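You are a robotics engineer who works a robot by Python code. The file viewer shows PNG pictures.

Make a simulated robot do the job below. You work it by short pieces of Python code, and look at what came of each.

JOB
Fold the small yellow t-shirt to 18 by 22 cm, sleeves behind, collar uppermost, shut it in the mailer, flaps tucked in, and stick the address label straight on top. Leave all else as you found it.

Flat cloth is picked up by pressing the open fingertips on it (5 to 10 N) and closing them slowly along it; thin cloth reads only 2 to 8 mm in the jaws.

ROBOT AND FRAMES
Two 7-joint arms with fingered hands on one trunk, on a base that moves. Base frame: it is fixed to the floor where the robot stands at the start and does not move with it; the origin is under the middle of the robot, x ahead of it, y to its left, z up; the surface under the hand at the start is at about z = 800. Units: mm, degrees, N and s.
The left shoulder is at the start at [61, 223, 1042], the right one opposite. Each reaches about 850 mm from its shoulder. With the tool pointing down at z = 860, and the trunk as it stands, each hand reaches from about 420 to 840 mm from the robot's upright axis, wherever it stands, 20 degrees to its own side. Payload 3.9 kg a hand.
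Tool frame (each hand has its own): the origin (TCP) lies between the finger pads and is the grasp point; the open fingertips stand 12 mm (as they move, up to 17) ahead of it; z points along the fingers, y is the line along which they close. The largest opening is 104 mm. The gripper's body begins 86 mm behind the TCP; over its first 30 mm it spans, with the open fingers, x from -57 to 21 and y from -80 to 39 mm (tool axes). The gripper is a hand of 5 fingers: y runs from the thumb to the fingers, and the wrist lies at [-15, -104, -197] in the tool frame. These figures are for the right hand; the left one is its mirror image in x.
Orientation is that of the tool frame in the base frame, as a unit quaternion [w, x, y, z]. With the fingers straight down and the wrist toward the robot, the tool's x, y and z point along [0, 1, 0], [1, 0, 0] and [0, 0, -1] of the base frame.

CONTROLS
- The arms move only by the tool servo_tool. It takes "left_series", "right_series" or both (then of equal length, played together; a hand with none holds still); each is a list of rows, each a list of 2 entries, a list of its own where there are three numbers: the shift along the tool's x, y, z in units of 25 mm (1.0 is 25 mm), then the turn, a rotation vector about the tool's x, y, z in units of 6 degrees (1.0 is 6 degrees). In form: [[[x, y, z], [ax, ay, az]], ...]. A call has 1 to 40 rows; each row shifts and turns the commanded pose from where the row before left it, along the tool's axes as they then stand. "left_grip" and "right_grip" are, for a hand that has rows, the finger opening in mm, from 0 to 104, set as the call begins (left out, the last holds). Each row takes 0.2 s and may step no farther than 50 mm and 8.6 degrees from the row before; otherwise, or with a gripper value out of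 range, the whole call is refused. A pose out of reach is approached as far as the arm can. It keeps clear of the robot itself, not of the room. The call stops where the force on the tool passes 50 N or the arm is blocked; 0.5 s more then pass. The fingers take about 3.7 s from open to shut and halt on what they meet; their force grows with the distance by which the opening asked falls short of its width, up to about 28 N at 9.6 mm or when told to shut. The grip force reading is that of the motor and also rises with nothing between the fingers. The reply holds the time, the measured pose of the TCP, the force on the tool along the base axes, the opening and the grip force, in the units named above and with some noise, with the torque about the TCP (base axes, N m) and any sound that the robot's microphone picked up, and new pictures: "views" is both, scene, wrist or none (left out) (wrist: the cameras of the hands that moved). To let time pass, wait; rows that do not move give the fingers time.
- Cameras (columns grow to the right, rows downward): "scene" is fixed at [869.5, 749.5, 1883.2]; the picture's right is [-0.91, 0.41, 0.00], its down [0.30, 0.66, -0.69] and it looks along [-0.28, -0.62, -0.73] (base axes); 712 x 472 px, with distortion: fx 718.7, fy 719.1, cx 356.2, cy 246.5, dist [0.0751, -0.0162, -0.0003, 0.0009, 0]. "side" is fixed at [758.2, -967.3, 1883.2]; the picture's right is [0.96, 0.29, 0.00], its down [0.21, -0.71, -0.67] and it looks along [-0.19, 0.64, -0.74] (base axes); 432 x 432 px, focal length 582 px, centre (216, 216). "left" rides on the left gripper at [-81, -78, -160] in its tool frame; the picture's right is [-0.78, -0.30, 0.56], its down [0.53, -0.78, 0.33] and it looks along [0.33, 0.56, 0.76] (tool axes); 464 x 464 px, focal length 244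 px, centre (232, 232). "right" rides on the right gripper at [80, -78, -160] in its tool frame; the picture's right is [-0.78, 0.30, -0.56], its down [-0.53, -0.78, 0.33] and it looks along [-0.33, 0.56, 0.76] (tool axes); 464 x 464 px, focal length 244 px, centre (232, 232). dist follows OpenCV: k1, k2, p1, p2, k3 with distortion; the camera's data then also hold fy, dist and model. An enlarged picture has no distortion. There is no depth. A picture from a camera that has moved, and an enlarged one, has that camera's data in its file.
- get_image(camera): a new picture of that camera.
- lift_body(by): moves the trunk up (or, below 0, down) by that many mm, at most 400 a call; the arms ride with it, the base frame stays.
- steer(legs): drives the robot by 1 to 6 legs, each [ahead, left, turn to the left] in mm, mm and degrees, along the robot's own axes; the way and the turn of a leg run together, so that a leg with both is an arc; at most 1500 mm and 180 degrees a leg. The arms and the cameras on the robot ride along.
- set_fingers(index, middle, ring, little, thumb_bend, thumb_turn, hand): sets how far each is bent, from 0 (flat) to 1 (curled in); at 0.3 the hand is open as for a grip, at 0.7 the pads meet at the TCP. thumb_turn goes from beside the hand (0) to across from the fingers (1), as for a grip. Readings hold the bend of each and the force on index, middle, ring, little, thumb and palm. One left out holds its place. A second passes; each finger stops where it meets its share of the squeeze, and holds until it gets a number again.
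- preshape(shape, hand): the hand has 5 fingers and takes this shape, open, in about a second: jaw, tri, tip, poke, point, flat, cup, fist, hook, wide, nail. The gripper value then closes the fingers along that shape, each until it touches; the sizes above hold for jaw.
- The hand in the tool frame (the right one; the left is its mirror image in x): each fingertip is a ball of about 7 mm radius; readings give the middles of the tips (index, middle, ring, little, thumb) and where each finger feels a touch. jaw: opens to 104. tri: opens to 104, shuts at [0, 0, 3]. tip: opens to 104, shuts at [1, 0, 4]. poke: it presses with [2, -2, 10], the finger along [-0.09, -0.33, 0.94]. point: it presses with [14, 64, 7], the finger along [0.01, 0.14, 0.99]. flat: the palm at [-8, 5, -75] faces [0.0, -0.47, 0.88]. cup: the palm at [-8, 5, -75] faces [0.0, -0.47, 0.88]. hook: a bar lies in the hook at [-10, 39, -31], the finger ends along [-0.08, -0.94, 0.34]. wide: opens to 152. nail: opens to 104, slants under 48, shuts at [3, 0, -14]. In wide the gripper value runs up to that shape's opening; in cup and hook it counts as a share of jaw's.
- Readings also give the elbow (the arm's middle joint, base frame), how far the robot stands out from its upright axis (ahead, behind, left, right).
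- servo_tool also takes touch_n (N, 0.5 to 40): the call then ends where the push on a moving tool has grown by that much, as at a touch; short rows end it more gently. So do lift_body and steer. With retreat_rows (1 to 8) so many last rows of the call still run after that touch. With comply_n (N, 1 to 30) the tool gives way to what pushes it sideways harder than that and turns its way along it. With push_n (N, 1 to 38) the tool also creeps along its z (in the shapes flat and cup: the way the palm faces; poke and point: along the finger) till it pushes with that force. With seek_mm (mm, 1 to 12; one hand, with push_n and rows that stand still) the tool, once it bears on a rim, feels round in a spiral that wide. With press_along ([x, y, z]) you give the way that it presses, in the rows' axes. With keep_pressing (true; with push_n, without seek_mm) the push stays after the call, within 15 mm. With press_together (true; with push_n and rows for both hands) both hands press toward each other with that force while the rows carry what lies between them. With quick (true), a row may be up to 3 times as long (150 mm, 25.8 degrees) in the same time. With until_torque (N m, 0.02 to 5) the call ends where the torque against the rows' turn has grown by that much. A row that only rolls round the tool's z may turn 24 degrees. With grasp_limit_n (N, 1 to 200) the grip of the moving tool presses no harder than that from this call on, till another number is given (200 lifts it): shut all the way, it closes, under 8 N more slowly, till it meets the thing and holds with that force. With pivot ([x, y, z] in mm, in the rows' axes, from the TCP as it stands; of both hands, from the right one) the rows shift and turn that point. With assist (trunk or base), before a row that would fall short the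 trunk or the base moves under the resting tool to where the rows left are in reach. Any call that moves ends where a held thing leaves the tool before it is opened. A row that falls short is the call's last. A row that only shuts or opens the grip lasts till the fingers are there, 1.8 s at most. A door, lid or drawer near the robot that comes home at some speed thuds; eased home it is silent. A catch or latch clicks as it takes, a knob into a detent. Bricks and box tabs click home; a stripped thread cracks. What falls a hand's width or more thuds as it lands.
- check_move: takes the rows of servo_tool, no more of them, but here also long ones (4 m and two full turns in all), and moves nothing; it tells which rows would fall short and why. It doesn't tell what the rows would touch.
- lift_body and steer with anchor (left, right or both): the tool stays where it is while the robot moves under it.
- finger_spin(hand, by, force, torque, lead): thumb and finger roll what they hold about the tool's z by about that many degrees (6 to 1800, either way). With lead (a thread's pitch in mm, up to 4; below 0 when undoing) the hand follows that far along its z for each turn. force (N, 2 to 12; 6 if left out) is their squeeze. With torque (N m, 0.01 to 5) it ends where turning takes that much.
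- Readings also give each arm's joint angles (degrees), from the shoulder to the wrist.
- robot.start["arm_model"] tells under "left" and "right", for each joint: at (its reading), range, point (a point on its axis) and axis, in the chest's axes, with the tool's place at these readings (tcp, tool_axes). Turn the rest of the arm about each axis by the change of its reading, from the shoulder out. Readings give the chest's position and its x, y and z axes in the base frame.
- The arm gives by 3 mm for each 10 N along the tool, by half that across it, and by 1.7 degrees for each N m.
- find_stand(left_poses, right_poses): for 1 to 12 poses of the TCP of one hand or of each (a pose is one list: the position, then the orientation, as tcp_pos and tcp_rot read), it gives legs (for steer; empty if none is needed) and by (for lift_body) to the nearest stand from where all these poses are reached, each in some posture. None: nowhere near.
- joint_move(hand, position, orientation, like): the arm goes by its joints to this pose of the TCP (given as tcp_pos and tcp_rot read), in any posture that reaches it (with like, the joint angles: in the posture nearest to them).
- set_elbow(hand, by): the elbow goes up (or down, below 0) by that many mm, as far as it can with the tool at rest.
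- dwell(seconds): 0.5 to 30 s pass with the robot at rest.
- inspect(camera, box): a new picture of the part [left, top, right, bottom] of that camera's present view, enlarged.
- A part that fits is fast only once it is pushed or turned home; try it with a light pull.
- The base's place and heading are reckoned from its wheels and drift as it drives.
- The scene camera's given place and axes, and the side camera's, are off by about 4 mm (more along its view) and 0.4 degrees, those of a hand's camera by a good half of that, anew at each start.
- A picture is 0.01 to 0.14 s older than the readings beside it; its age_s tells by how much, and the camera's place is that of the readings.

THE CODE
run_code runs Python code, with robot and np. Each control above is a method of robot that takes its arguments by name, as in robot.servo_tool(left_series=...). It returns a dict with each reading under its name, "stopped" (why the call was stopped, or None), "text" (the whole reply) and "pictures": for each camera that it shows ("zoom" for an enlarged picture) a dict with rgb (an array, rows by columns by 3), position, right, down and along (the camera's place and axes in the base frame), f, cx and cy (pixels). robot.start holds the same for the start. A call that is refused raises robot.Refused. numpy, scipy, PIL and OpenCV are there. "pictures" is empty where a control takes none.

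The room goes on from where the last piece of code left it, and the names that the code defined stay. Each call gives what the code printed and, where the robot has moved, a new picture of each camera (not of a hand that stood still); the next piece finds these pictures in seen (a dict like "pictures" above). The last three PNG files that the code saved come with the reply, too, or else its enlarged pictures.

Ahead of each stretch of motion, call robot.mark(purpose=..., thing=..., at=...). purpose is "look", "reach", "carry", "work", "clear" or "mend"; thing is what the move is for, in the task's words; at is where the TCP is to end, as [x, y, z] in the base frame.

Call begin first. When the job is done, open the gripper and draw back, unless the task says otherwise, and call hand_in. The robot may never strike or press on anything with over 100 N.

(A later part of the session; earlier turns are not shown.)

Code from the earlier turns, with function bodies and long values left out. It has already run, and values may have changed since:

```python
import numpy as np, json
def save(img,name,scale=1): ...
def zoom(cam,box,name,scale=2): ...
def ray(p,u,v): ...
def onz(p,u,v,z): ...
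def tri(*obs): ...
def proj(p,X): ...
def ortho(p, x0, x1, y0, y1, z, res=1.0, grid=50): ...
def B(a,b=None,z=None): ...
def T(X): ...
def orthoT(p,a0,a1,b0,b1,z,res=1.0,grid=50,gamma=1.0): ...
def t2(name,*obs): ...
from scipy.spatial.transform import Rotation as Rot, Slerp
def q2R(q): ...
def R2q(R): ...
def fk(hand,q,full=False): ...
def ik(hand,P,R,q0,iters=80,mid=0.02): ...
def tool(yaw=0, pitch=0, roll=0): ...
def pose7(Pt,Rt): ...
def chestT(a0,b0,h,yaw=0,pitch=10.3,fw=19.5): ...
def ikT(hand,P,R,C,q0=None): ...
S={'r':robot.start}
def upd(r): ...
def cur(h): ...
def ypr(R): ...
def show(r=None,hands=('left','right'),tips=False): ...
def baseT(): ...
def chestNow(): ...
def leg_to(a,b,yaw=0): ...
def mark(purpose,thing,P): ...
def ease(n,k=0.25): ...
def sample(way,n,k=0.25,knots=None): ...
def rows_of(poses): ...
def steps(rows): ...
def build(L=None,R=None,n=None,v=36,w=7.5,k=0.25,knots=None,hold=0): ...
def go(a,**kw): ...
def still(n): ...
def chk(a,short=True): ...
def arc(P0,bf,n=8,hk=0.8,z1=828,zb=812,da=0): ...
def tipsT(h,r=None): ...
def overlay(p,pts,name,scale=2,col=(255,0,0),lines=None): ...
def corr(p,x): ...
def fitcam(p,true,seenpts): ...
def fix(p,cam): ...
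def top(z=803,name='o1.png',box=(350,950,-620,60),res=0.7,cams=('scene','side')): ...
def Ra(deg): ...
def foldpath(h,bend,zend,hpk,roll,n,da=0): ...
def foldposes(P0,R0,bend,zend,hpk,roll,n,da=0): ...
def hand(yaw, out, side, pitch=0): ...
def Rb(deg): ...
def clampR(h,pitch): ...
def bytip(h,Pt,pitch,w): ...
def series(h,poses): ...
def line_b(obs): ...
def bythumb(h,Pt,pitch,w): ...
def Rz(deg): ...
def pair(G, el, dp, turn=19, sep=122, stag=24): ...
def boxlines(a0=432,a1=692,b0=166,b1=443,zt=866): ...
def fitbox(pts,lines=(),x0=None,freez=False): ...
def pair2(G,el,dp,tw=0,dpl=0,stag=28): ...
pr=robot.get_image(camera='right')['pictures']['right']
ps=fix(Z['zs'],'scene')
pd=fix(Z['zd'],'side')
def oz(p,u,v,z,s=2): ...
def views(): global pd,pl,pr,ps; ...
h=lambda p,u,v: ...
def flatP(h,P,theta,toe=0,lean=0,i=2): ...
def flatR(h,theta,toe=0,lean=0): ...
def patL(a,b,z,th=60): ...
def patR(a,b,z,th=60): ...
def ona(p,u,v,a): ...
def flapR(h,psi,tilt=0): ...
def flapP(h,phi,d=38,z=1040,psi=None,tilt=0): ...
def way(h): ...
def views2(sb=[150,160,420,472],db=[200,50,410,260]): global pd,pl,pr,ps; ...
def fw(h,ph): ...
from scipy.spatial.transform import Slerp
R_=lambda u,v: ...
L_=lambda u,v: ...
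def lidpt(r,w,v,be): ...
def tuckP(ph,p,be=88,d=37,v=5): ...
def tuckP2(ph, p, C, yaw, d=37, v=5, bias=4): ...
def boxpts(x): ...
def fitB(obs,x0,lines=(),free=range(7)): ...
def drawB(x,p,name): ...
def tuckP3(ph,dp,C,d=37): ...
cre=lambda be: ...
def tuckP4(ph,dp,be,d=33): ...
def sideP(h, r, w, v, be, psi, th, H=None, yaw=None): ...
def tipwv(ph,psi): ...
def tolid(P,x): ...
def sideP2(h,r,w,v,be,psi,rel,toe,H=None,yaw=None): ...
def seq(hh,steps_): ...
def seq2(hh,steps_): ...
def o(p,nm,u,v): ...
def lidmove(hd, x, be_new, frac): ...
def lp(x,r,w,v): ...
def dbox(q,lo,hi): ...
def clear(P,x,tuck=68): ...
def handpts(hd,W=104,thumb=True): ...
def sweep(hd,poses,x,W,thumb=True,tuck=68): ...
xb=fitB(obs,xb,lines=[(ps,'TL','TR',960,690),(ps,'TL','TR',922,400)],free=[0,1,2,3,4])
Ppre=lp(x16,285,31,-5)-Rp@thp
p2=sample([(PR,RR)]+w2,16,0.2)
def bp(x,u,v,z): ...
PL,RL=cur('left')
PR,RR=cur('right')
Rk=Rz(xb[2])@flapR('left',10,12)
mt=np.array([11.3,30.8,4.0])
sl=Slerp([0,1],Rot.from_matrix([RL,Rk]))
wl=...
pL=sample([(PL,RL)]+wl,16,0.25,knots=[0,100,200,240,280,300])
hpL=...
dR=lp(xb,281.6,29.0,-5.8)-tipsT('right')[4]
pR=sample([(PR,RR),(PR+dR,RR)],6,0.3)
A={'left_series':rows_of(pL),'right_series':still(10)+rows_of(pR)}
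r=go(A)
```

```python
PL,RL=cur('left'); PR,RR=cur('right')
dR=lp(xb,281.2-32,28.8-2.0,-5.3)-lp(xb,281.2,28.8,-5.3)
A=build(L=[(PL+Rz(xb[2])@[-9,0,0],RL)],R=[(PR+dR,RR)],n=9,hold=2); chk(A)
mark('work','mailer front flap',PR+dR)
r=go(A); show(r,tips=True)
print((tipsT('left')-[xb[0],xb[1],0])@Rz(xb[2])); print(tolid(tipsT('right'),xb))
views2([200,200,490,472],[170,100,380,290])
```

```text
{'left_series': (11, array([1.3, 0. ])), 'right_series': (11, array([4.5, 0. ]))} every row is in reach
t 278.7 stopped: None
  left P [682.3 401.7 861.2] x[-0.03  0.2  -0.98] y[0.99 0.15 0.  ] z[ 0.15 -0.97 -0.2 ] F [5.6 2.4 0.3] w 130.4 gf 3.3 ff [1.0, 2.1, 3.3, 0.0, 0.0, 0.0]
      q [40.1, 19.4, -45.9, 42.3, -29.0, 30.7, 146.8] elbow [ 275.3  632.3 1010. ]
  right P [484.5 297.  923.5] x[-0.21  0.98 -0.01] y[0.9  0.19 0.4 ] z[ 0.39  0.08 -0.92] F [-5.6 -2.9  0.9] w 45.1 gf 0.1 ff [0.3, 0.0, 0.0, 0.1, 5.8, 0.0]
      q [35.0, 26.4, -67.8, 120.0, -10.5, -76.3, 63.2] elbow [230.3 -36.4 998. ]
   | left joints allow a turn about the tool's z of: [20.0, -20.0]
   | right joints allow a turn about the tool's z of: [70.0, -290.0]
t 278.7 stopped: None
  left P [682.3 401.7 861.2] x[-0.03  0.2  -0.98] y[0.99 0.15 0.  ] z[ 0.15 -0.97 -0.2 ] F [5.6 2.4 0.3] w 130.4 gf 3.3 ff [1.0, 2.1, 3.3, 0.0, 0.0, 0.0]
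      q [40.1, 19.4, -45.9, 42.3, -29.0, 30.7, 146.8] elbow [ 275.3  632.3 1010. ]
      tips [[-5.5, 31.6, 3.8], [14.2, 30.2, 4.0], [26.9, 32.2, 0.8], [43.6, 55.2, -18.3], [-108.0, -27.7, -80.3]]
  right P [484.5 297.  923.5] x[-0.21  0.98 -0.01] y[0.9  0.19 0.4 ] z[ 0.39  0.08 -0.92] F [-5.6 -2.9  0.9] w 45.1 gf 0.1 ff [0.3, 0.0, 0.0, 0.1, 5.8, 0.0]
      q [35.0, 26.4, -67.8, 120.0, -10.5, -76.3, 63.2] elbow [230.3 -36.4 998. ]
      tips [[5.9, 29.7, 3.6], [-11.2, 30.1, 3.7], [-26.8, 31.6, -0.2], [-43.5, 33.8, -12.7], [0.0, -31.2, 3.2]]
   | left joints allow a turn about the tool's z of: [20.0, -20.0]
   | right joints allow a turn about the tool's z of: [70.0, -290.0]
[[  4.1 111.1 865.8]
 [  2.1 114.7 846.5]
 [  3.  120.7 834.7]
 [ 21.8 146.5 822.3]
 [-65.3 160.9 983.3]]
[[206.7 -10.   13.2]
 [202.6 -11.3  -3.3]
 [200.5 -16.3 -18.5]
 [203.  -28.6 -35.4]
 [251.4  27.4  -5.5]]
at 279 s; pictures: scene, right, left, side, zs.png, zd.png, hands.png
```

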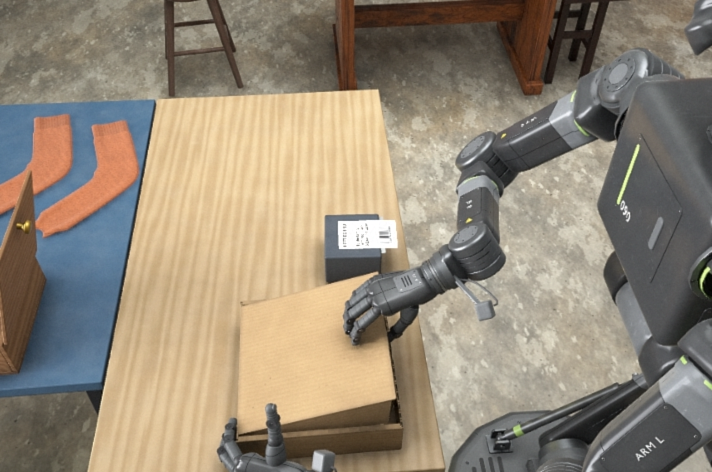

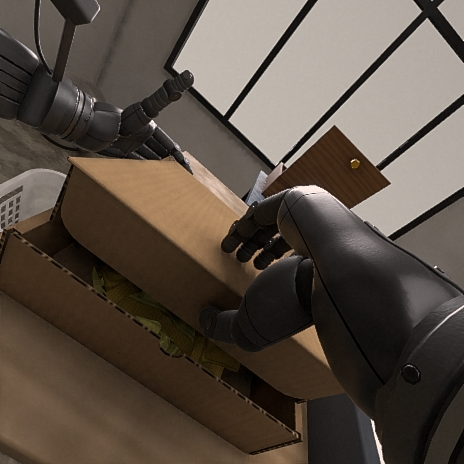

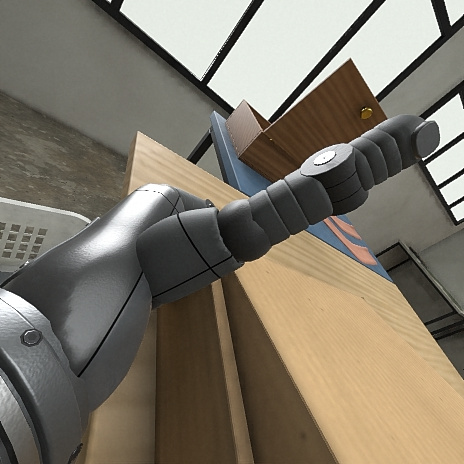

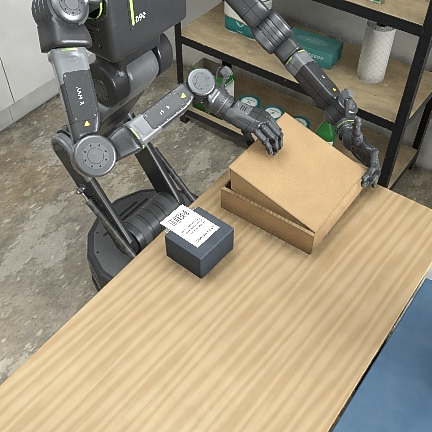

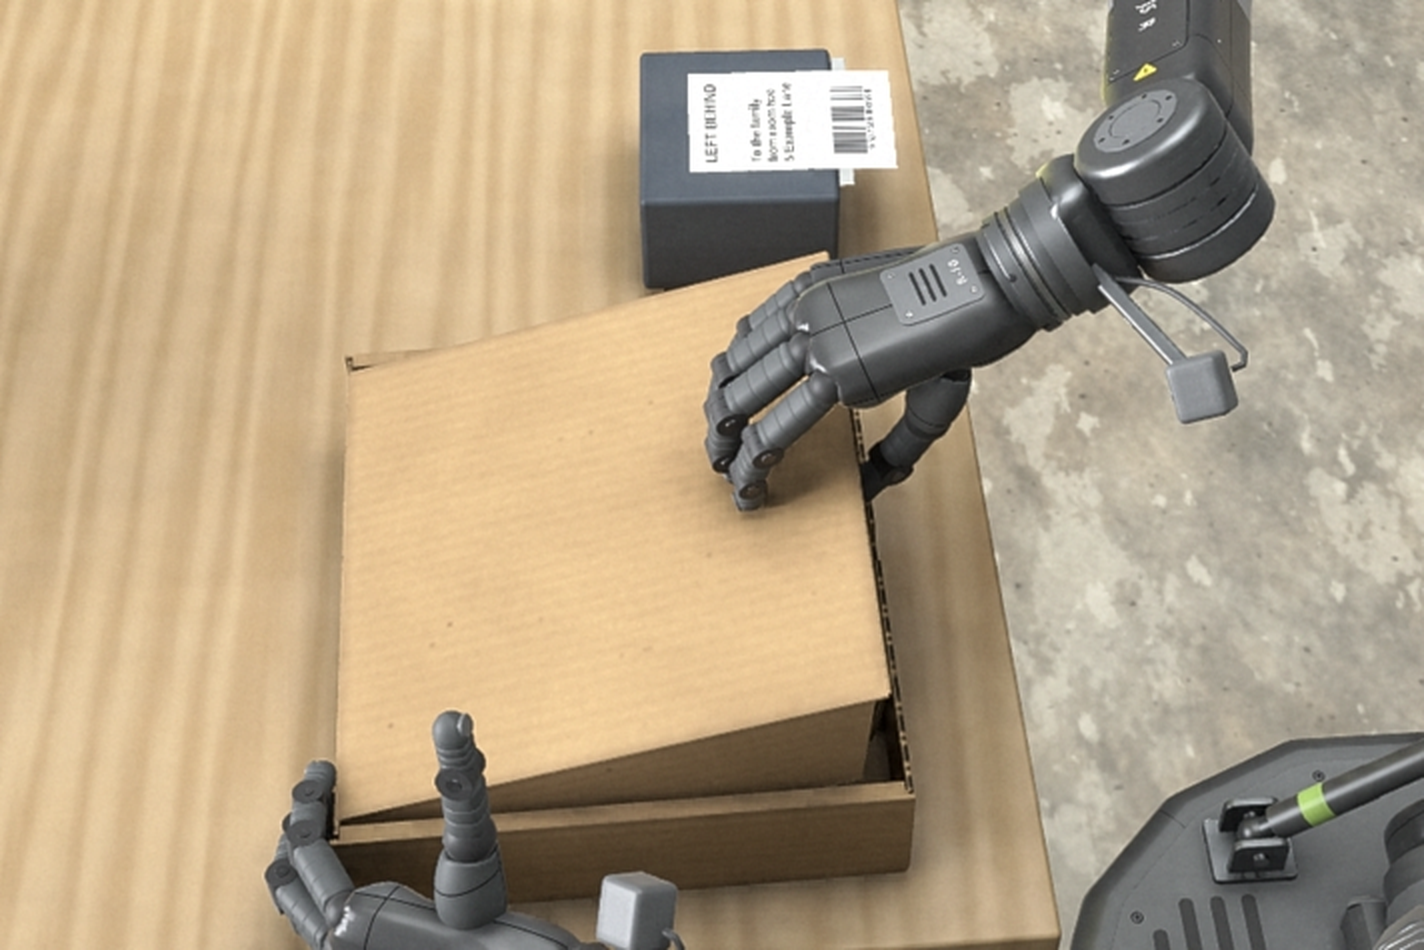

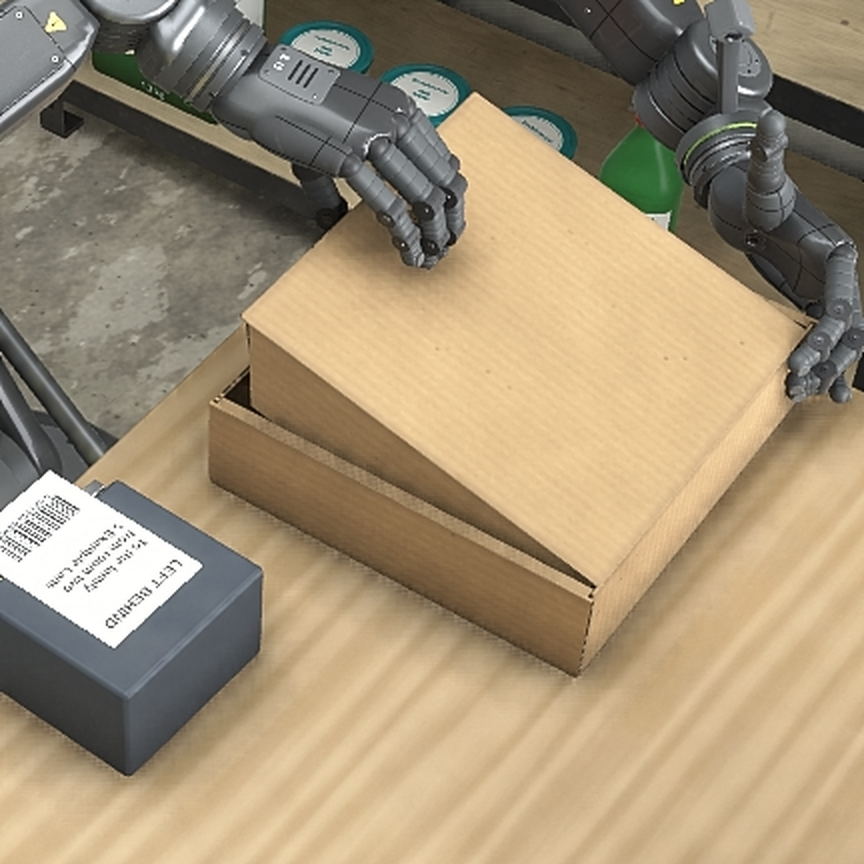

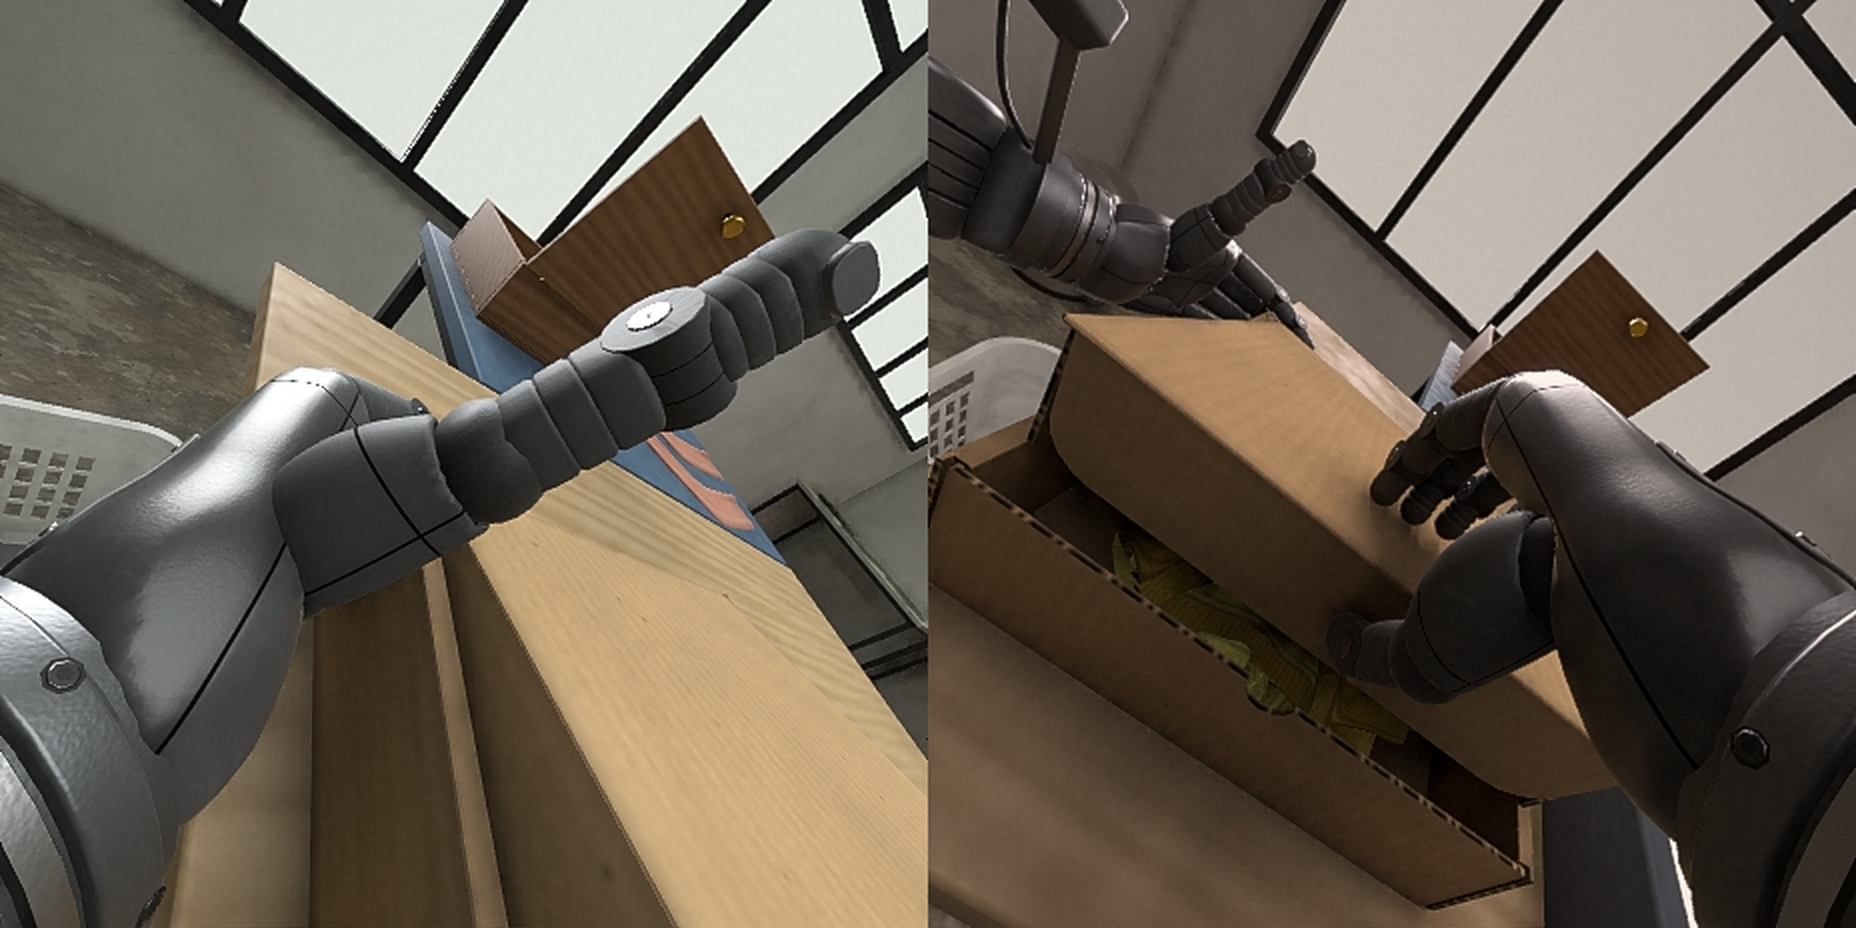

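```python
obs=[o(ps,'BRr',345,357),o(ps,'LCL',891,695),o(ps,'LCR',825,251),o(ps,'FLr',914,792),o(ps,'FLb',909,869),
     o(pd,'BRr',591,598),o(pd,'BRb',578,677),o(pd,'FRb',210,480),o(pd,'FRr',210,402),o(pd,'LCL',473,93),o(pd,'LCR',243,316)]
xb=fitB(obs,xb,lines=[(pr,'TL','TR',1200-928,577),(pr,'TL','TR',1440-928,752)],free=[0,1,2,3,4])
print(tolid(tipsT('right'),xb))
Rw=[lidmove('right',xb,b_,1.0) for b_ in (13.3,10.5)]
A=build(R=Rw,n=7,hold=1); chk(A)
mark('work','mailer lid',Rw[-1][0])
r=go(A); show(r,tips=True)
x2=xb.copy(); x2[3]=10.5; print(tolid(tipsT('right'),x2))
views2([200,200,490,472],[170,100,380,290])
```

```text
Ha,Hb,yaw,beta,tuck,flapL,flapR [709.3, 296.0, 0.7, 16.1, 107.1, 95.0, 95.0] res [0, 3, -1, -3, 1, 2, 1, 6, -1, 1, 1, 4, -1, 0, -1, 2, 0, 4, -2, -1, -3, -1, 0, 0]
[[208.1  -7.5  15.3]
 [204.6  -8.8  -1.4]
 [203.1 -13.6 -16.7]
 [206.2 -25.7 -33.6]
 [253.   30.5  -1.5]]
{'right_series': (8, array([4.1, 1. ]))} every row is in reach
t 280.9 stopped: None
  right P [480.6 297.5 902.5] x[-0.21  0.98 -0.02] y[0.85 0.19 0.5 ] z[ 0.49  0.08 -0.87] F [-3.2 -1.8  2.3] w 46.2 gf 0.1 ff [1.3, 2.2, 0.0, 0.0, 4.3, 0.1]
      q [31.0, 27.5, -71.3, 117.8, -22.9, -70.8, 68.5] elbow [211.2 -42.3 987. ]
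   | right joints allow a turn about the tool's z of: [80.0, -100.0]
t 280.9 stopped: None
  left P [680.  400.1 860.7] x[-0.03  0.2  -0.98] y[0.99 0.15 0.  ] z[ 0.15 -0.97 -0.2 ] F [1.3 1.1 0.4] w 131.1 gf 1.6 ff [0.0, 1.0, 1.5, 0.0, 0.1, 0.0]
      q [39.9, 19.5, -46.0, 42.8, -29.0, 30.6, 147.0] elbow [ 275.   633.2 1009. ]
      tips [[-6.5, 32.1, 4.9], [14.0, 29.6, 4.5], [27.0, 30.6, 1.5], [43.6, 55.2, -18.3], [-108.0, -27.7, -80.3]]
  right P [480.6 297.5 902.5] x[-0.21  0.98 -0.02] y[0.85 0.19 0.5 ] z[ 0.49  0.08 -0.87] F [-3.2 -1.8  2.3] w 46.2 gf 0.1 ff [1.3, 2.2, 0.0, 0.0, 4.3, 0.1]
      q [31.0, 27.5, -71.3, 117.8, -22.9, -70.8, 68.5] elbow [211.2 -42.3 987. ]
      tips [[5.9, 29.7, 3.6], [-11.2, 30.1, 3.7], [-26.8, 31.6, -0.2], [-43.5, 33.8, -12.7], [0.0, -31.2, 3.2]]
   | right joints allow a turn about the tool's z of: [80.0, -100.0]
[[208.   -9.3  15.9]
 [204.4 -10.5  -0.8]
 [202.9 -15.3 -16.1]
 [206.2 -27.3 -33.1]
 [252.4  29.3  -1. ]]
at 281 s; pictures: scene, right, side, zs.png, zd.png, hands.png
```

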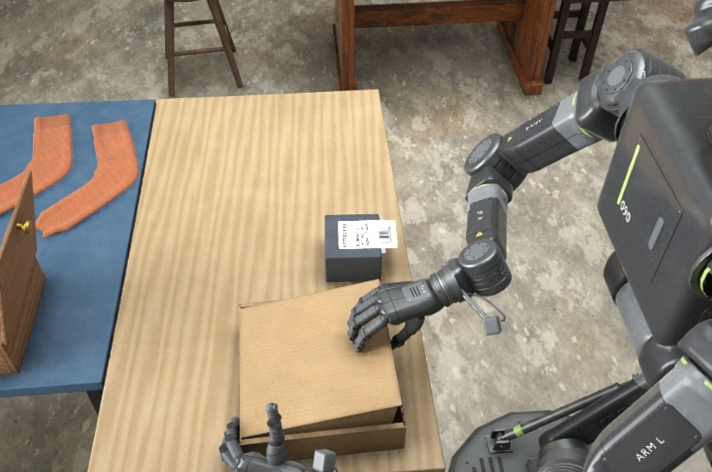

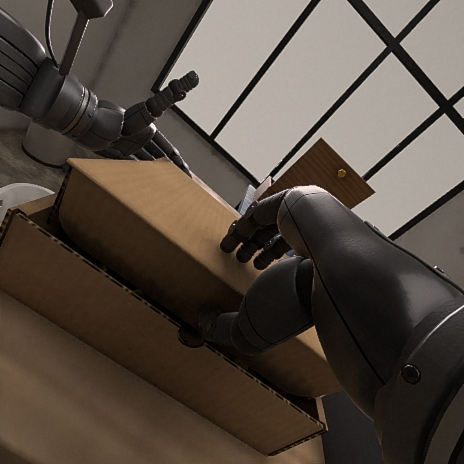

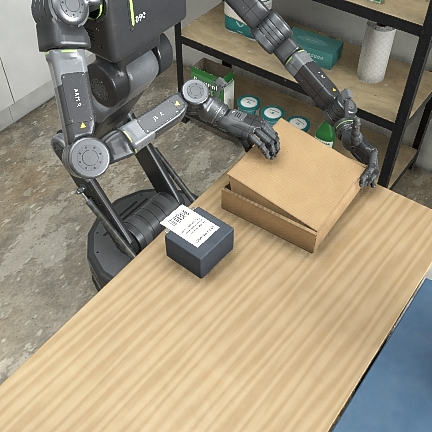

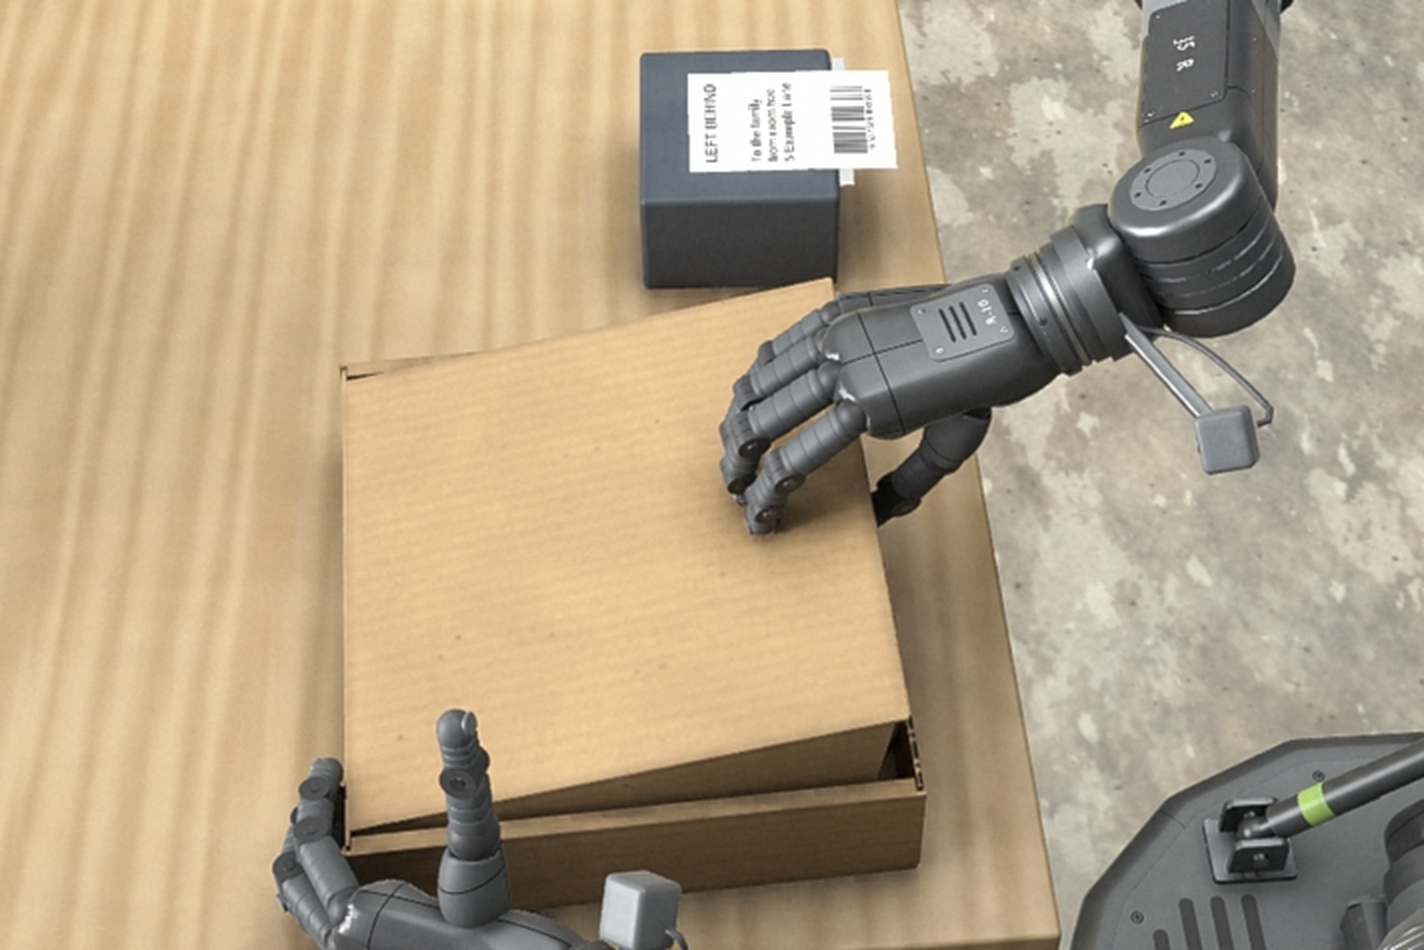

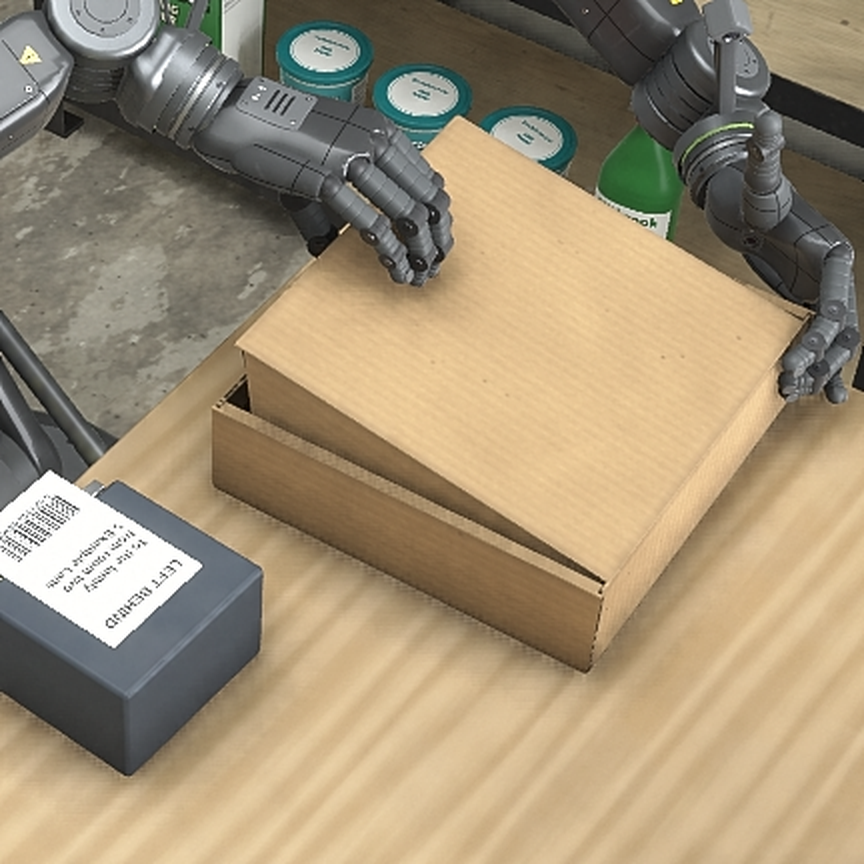

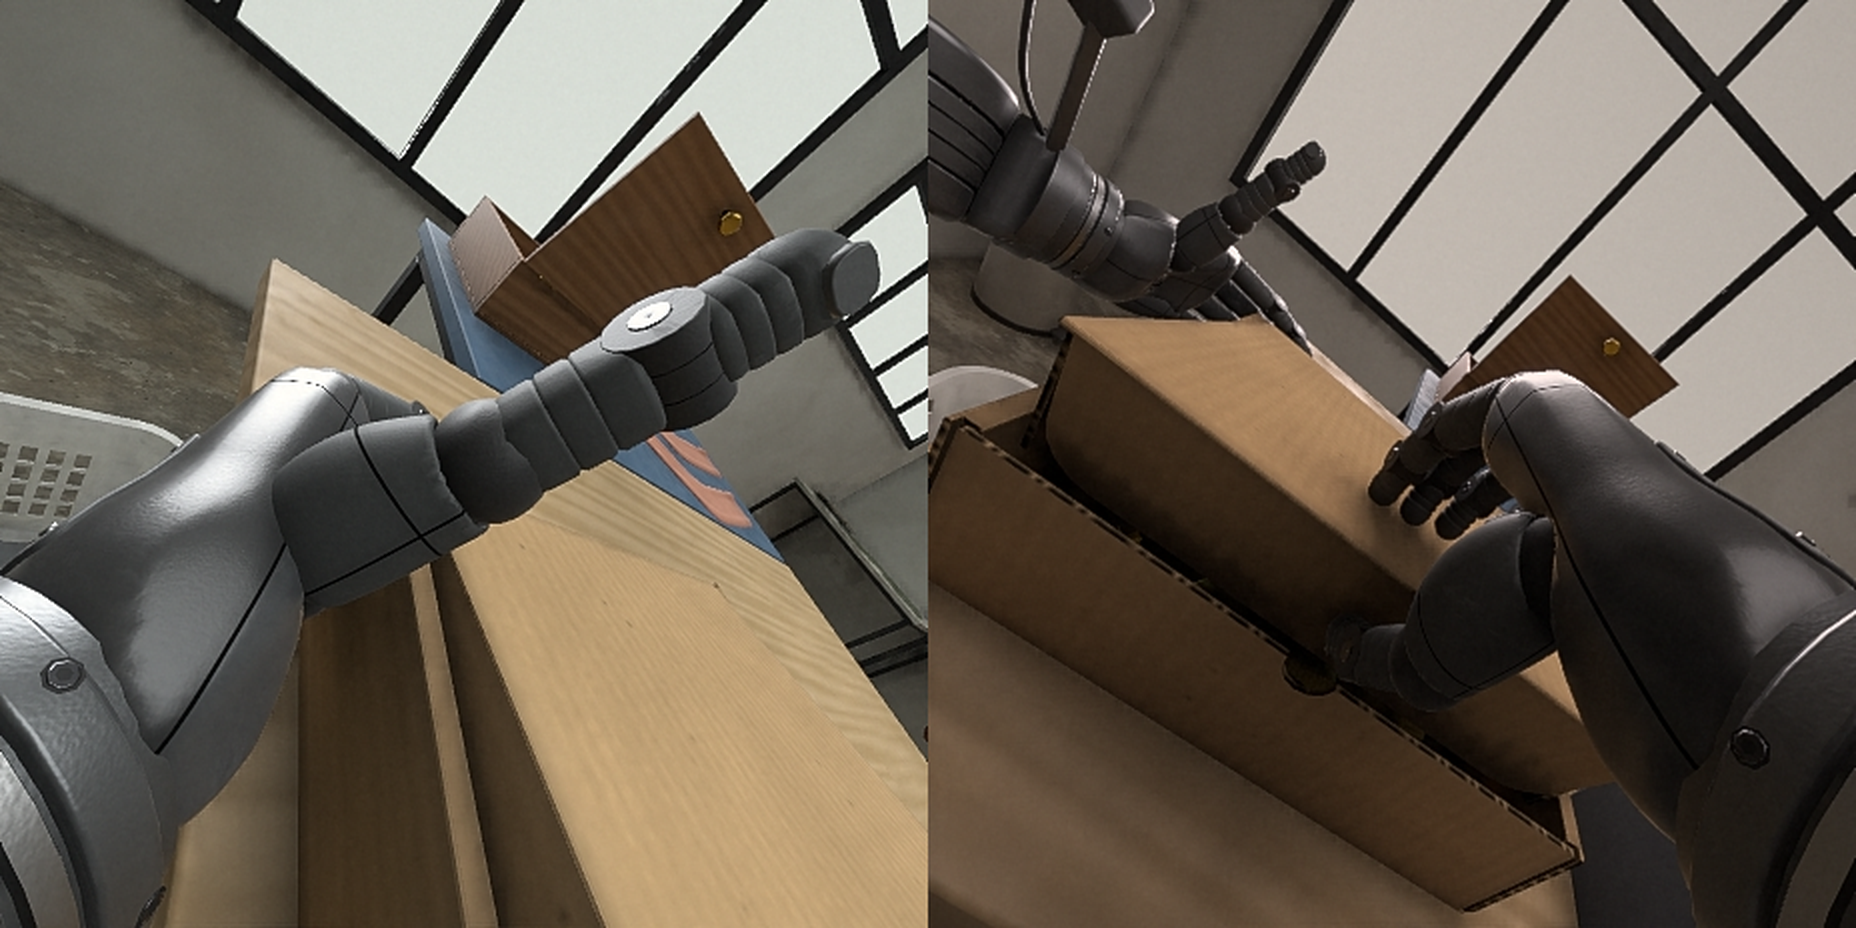

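```python
obs=[o(ps,'BRr',339,367),o(ps,'LCL',908,716),o(ps,'LCR',832,278),o(ps,'FLr',925,789),o(ps,'FLb',920,866),
     o(pd,'BRr',602,595),o(pd,'BRb',588,671),o(pd,'FRb',214,486),o(pd,'FRr',213,407),o(pd,'LCL',458,116),o(pd,'LCR',237,344)]
xb=fitB(obs,x2,lines=[(pr,'TL','TR',1090-928,492),(pr,'TL','TR',1500-928,787)],free=[0,1,2,3,4])
print(tolid(tipsT('right'),xb)); D=boxpts(xb); print('tuck tip',((D['TL']-[xb[0],xb[1],867])@Rz(xb[2])).round(1))
PR,RR=cur('right')
Re=tool(10,20,0); fe=np.array([-3,88/2+7,3.7])
Pe=bp(xb,-212,5,874.5)-Re@fe
P1=PR+Rz(xb[2])@[-15,-3,1]
way=[(PR,RR),(P1,RR),(Pe,Re)]
pR=sample([(PR,RR),(P1,RR)],4,0)+sample([(P1,RR),(Pe,Re)],11,0.3)[1:]
for i,(P,R) in enumerate(pR):
    W=min(88,46+28*0.2*i); tp=np.array([[-3,W/2+7,3.7],[0,-W/2-8,3.2],[2,-W/4-32,-35]])@R.T+P
    print(i,((tp-[xb[0],xb[1],867])@Rz(xb[2]))[:,[0,2]].round(0).tolist())
A={'right_series':rows_of(pR)+still(2)}; chk(A)
```

```text
Ha,Hb,yaw,beta,tuck,flapL,flapR [708.4, 301.7, 2.3, 11.1, 110.3, 95.0, 95.0] res [0, 2, 2, -2, -2, 2, -1, 5, -3, 1, 0, 3, -1, 2, -2, 0, 0, 2, -4, 0, -2, -2, -2, 3]
[[207.   -7.3  15.6]
 [203.9  -8.5  -1.1]
 [202.8 -13.3 -16.5]
 [206.6 -25.1 -33.4]
 [251.4  31.8   0.2]]
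tuck tip [-242.3  100.   -11.8]
0 [[-200.0, 47.0], [-253.0, 17.0], [-283.0, 44.0]]
1 [[-201.0, 49.0], [-259.0, 16.0], [-287.0, 44.0]]
2 [[-203.0, 51.0], [-265.0, 15.0], [-292.0, 43.0]]
3 [[-204.0, 52.0], [-271.0, 14.0], [-297.0, 43.0]]
4 [[-205.0, 54.0], [-277.0, 13.0], [-302.0, 42.0]]
5 [[-203.0, 54.0], [-280.0, 10.0], [-304.0, 41.0]]
6 [[-202.0, 52.0], [-284.0, 6.0], [-306.0, 38.0]]
7 [[-201.0, 48.0], [-289.0, 2.0], [-309.0, 34.0]]
8 [[-202.0, 43.0], [-293.0, -3.0], [-312.0, 30.0]]
9 [[-203.0, 36.0], [-296.0, -8.0], [-314.0, 26.0]]
10 [[-205.0, 30.0], [-299.0, -12.0], [-316.0, 22.0]]
11 [[-207.0, 24.0], [-301.0, -16.0], [-318.0, 18.0]]
12 [[-209.0, 18.0], [-304.0, -20.0], [-320.0, 14.0]]
13 [[-210.0, 13.0], [-306.0, -24.0], [-322.0, 11.0]]
14 [[-211.0, 9.0], [-308.0, -26.0], [-323.0, 9.0]]
15 [[-212.0, 8.0], [-308.0, -27.0], [-324.0, 8.0]]
{'right_series': (17, array([5.7, 1.2]))} every row is in reach
at 281 s; pictures: scene, side
```

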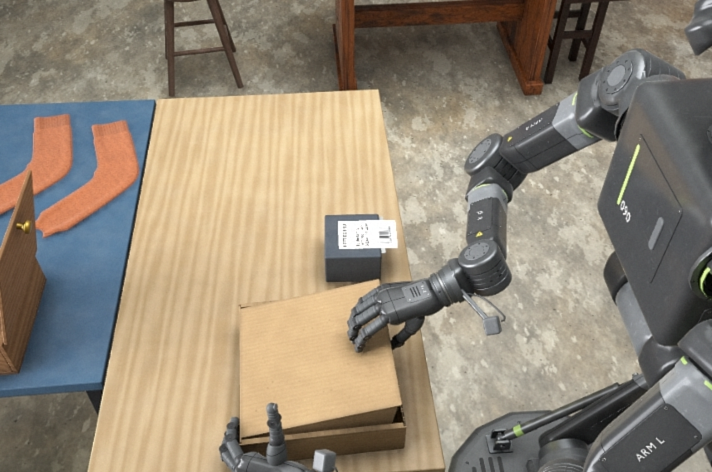

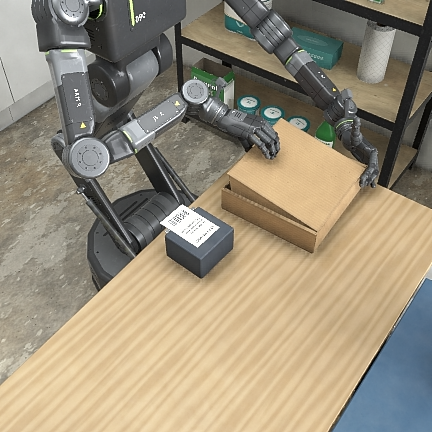

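```python
Wf=72; fe=np.array([-3,Wf/2+7,3.7]); Re=tool(10,22,0)
Pe=bp(xb,-212,5,874.5)-Re@fe
P1=PR+Rz(xb[2])@[-15,-3,-5]
pR=sample([(PR,RR),(P1,RR)],4,0)+sample([(P1,RR),(Pe,Re)],10,0.2)[1:]
for i,(P,R) in enumerate(pR):
    W=min(Wf,46+28*0.2*i); tp=np.array([[-3,W/2+7,3.7],[0,-W/2-8,3.2]])@R.T+P
    print(i,((tp-[xb[0],xb[1],867])@Rz(xb[2]))[:,[0,2]].round(0).tolist())
A={'right_series':rows_of(pR)+still(2)}
mark('work','mailer lid',Pe)
r=go(A,right_grip=Wf,touch_n=14); show(r,tips=True)
print((tipsT('right')-[xb[0],xb[1],867])@Rz(xb[2]))
views2([200,200,490,472],[170,100,380,290])
```

```text
0 [[-200.0, 47.0], [-253.0, 17.0]]
1 [[-201.0, 47.0], [-259.0, 15.0]]
2 [[-203.0, 48.0], [-265.0, 12.0]]
3 [[-204.0, 48.0], [-271.0, 9.0]]
4 [[-205.0, 48.0], [-277.0, 7.0]]
5 [[-204.0, 47.0], [-279.0, 4.0]]
6 [[-205.0, 43.0], [-281.0, 2.0]]
7 [[-206.0, 38.0], [-282.0, -2.0]]
8 [[-207.0, 33.0], [-284.0, -6.0]]
9 [[-208.0, 28.0], [-286.0, -9.0]]
10 [[-209.0, 23.0], [-287.0, -13.0]]
11 [[-210.0, 18.0], [-289.0, -17.0]]
12 [[-211.0, 13.0], [-291.0, -20.0]]
13 [[-212.0, 9.0], [-292.0, -23.0]]
14 [[-212.0, 8.0], [-293.0, -25.0]]
t 284.5 stopped: None
  right P [456.2 294.3 861.7] x[-0.18  0.98  0.  ] y[0.91 0.16 0.38] z[ 0.37  0.07 -0.93] F [ 1.  -0.7  2.8] w 72.9 gf 0.0 ff [0.1, 2.6, 0.1, 0.0, 0.0, 0.0]
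      q [28.4, 27.0, -71.8, 116.4, -19.1, -73.0, 69.4] elbow [199.4 -39.2 979. ]
   | right joints allow a turn about the tool's z of: [80.0, -100.0]
t 284.5 stopped: None
  left P [679.8 399.8 860.3] x[-0.03  0.2  -0.98] y[ 0.99  0.15 -0.  ] z[ 0.15 -0.97 -0.2 ] F [-0.4  0.3  0. ] w 130.0 gf 0.0 ff [0.0, 0.1, 0.0, 0.0, 0.1, 0.0]
      q [39.9, 19.5, -46.1, 42.8, -29.0, 30.6, 147.1] elbow [ 275.   633.2 1009. ]
      tips [[-5.3, 30.1, 3.9], [10.5, 30.5, 3.7], [27.9, 30.8, 0.2], [43.6, 55.2, -18.3], [-108.0, -27.7, -80.3]]
  right P [456.2 294.3 861.7] x[-0.18  0.98  0.  ] y[0.91 0.16 0.38] z[ 0.37  0.07 -0.93] F [ 1.  -0.7  2.8] w 72.9 gf 0.0 ff [0.1, 2.6, 0.1, 0.0, 0.0, 0.0]
      q [28.4, 27.0, -71.8, 116.4, -19.1, -73.0, 69.4] elbow [199.4 -39.2 979. ]
      tips [[6.1, 42.8, 4.1], [-10.6, 43.0, 3.7], [-26.2, 42.5, -0.1], [-43.2, 44.0, -12.8], [-0.1, -44.3, 2.8]]
   | right joints allow a turn about the tool's z of: [80.0, -100.0]
[[-212.4   14.3    7.1]
 [-210.1   -2.2    7.5]
 [-209.8  -17.9   10.8]
 [-210.9  -35.3   23.1]
 [-291.9   -3.   -24.6]]
at 285 s; pictures: scene, right, side, zs.png, zd.png, hands.png
```

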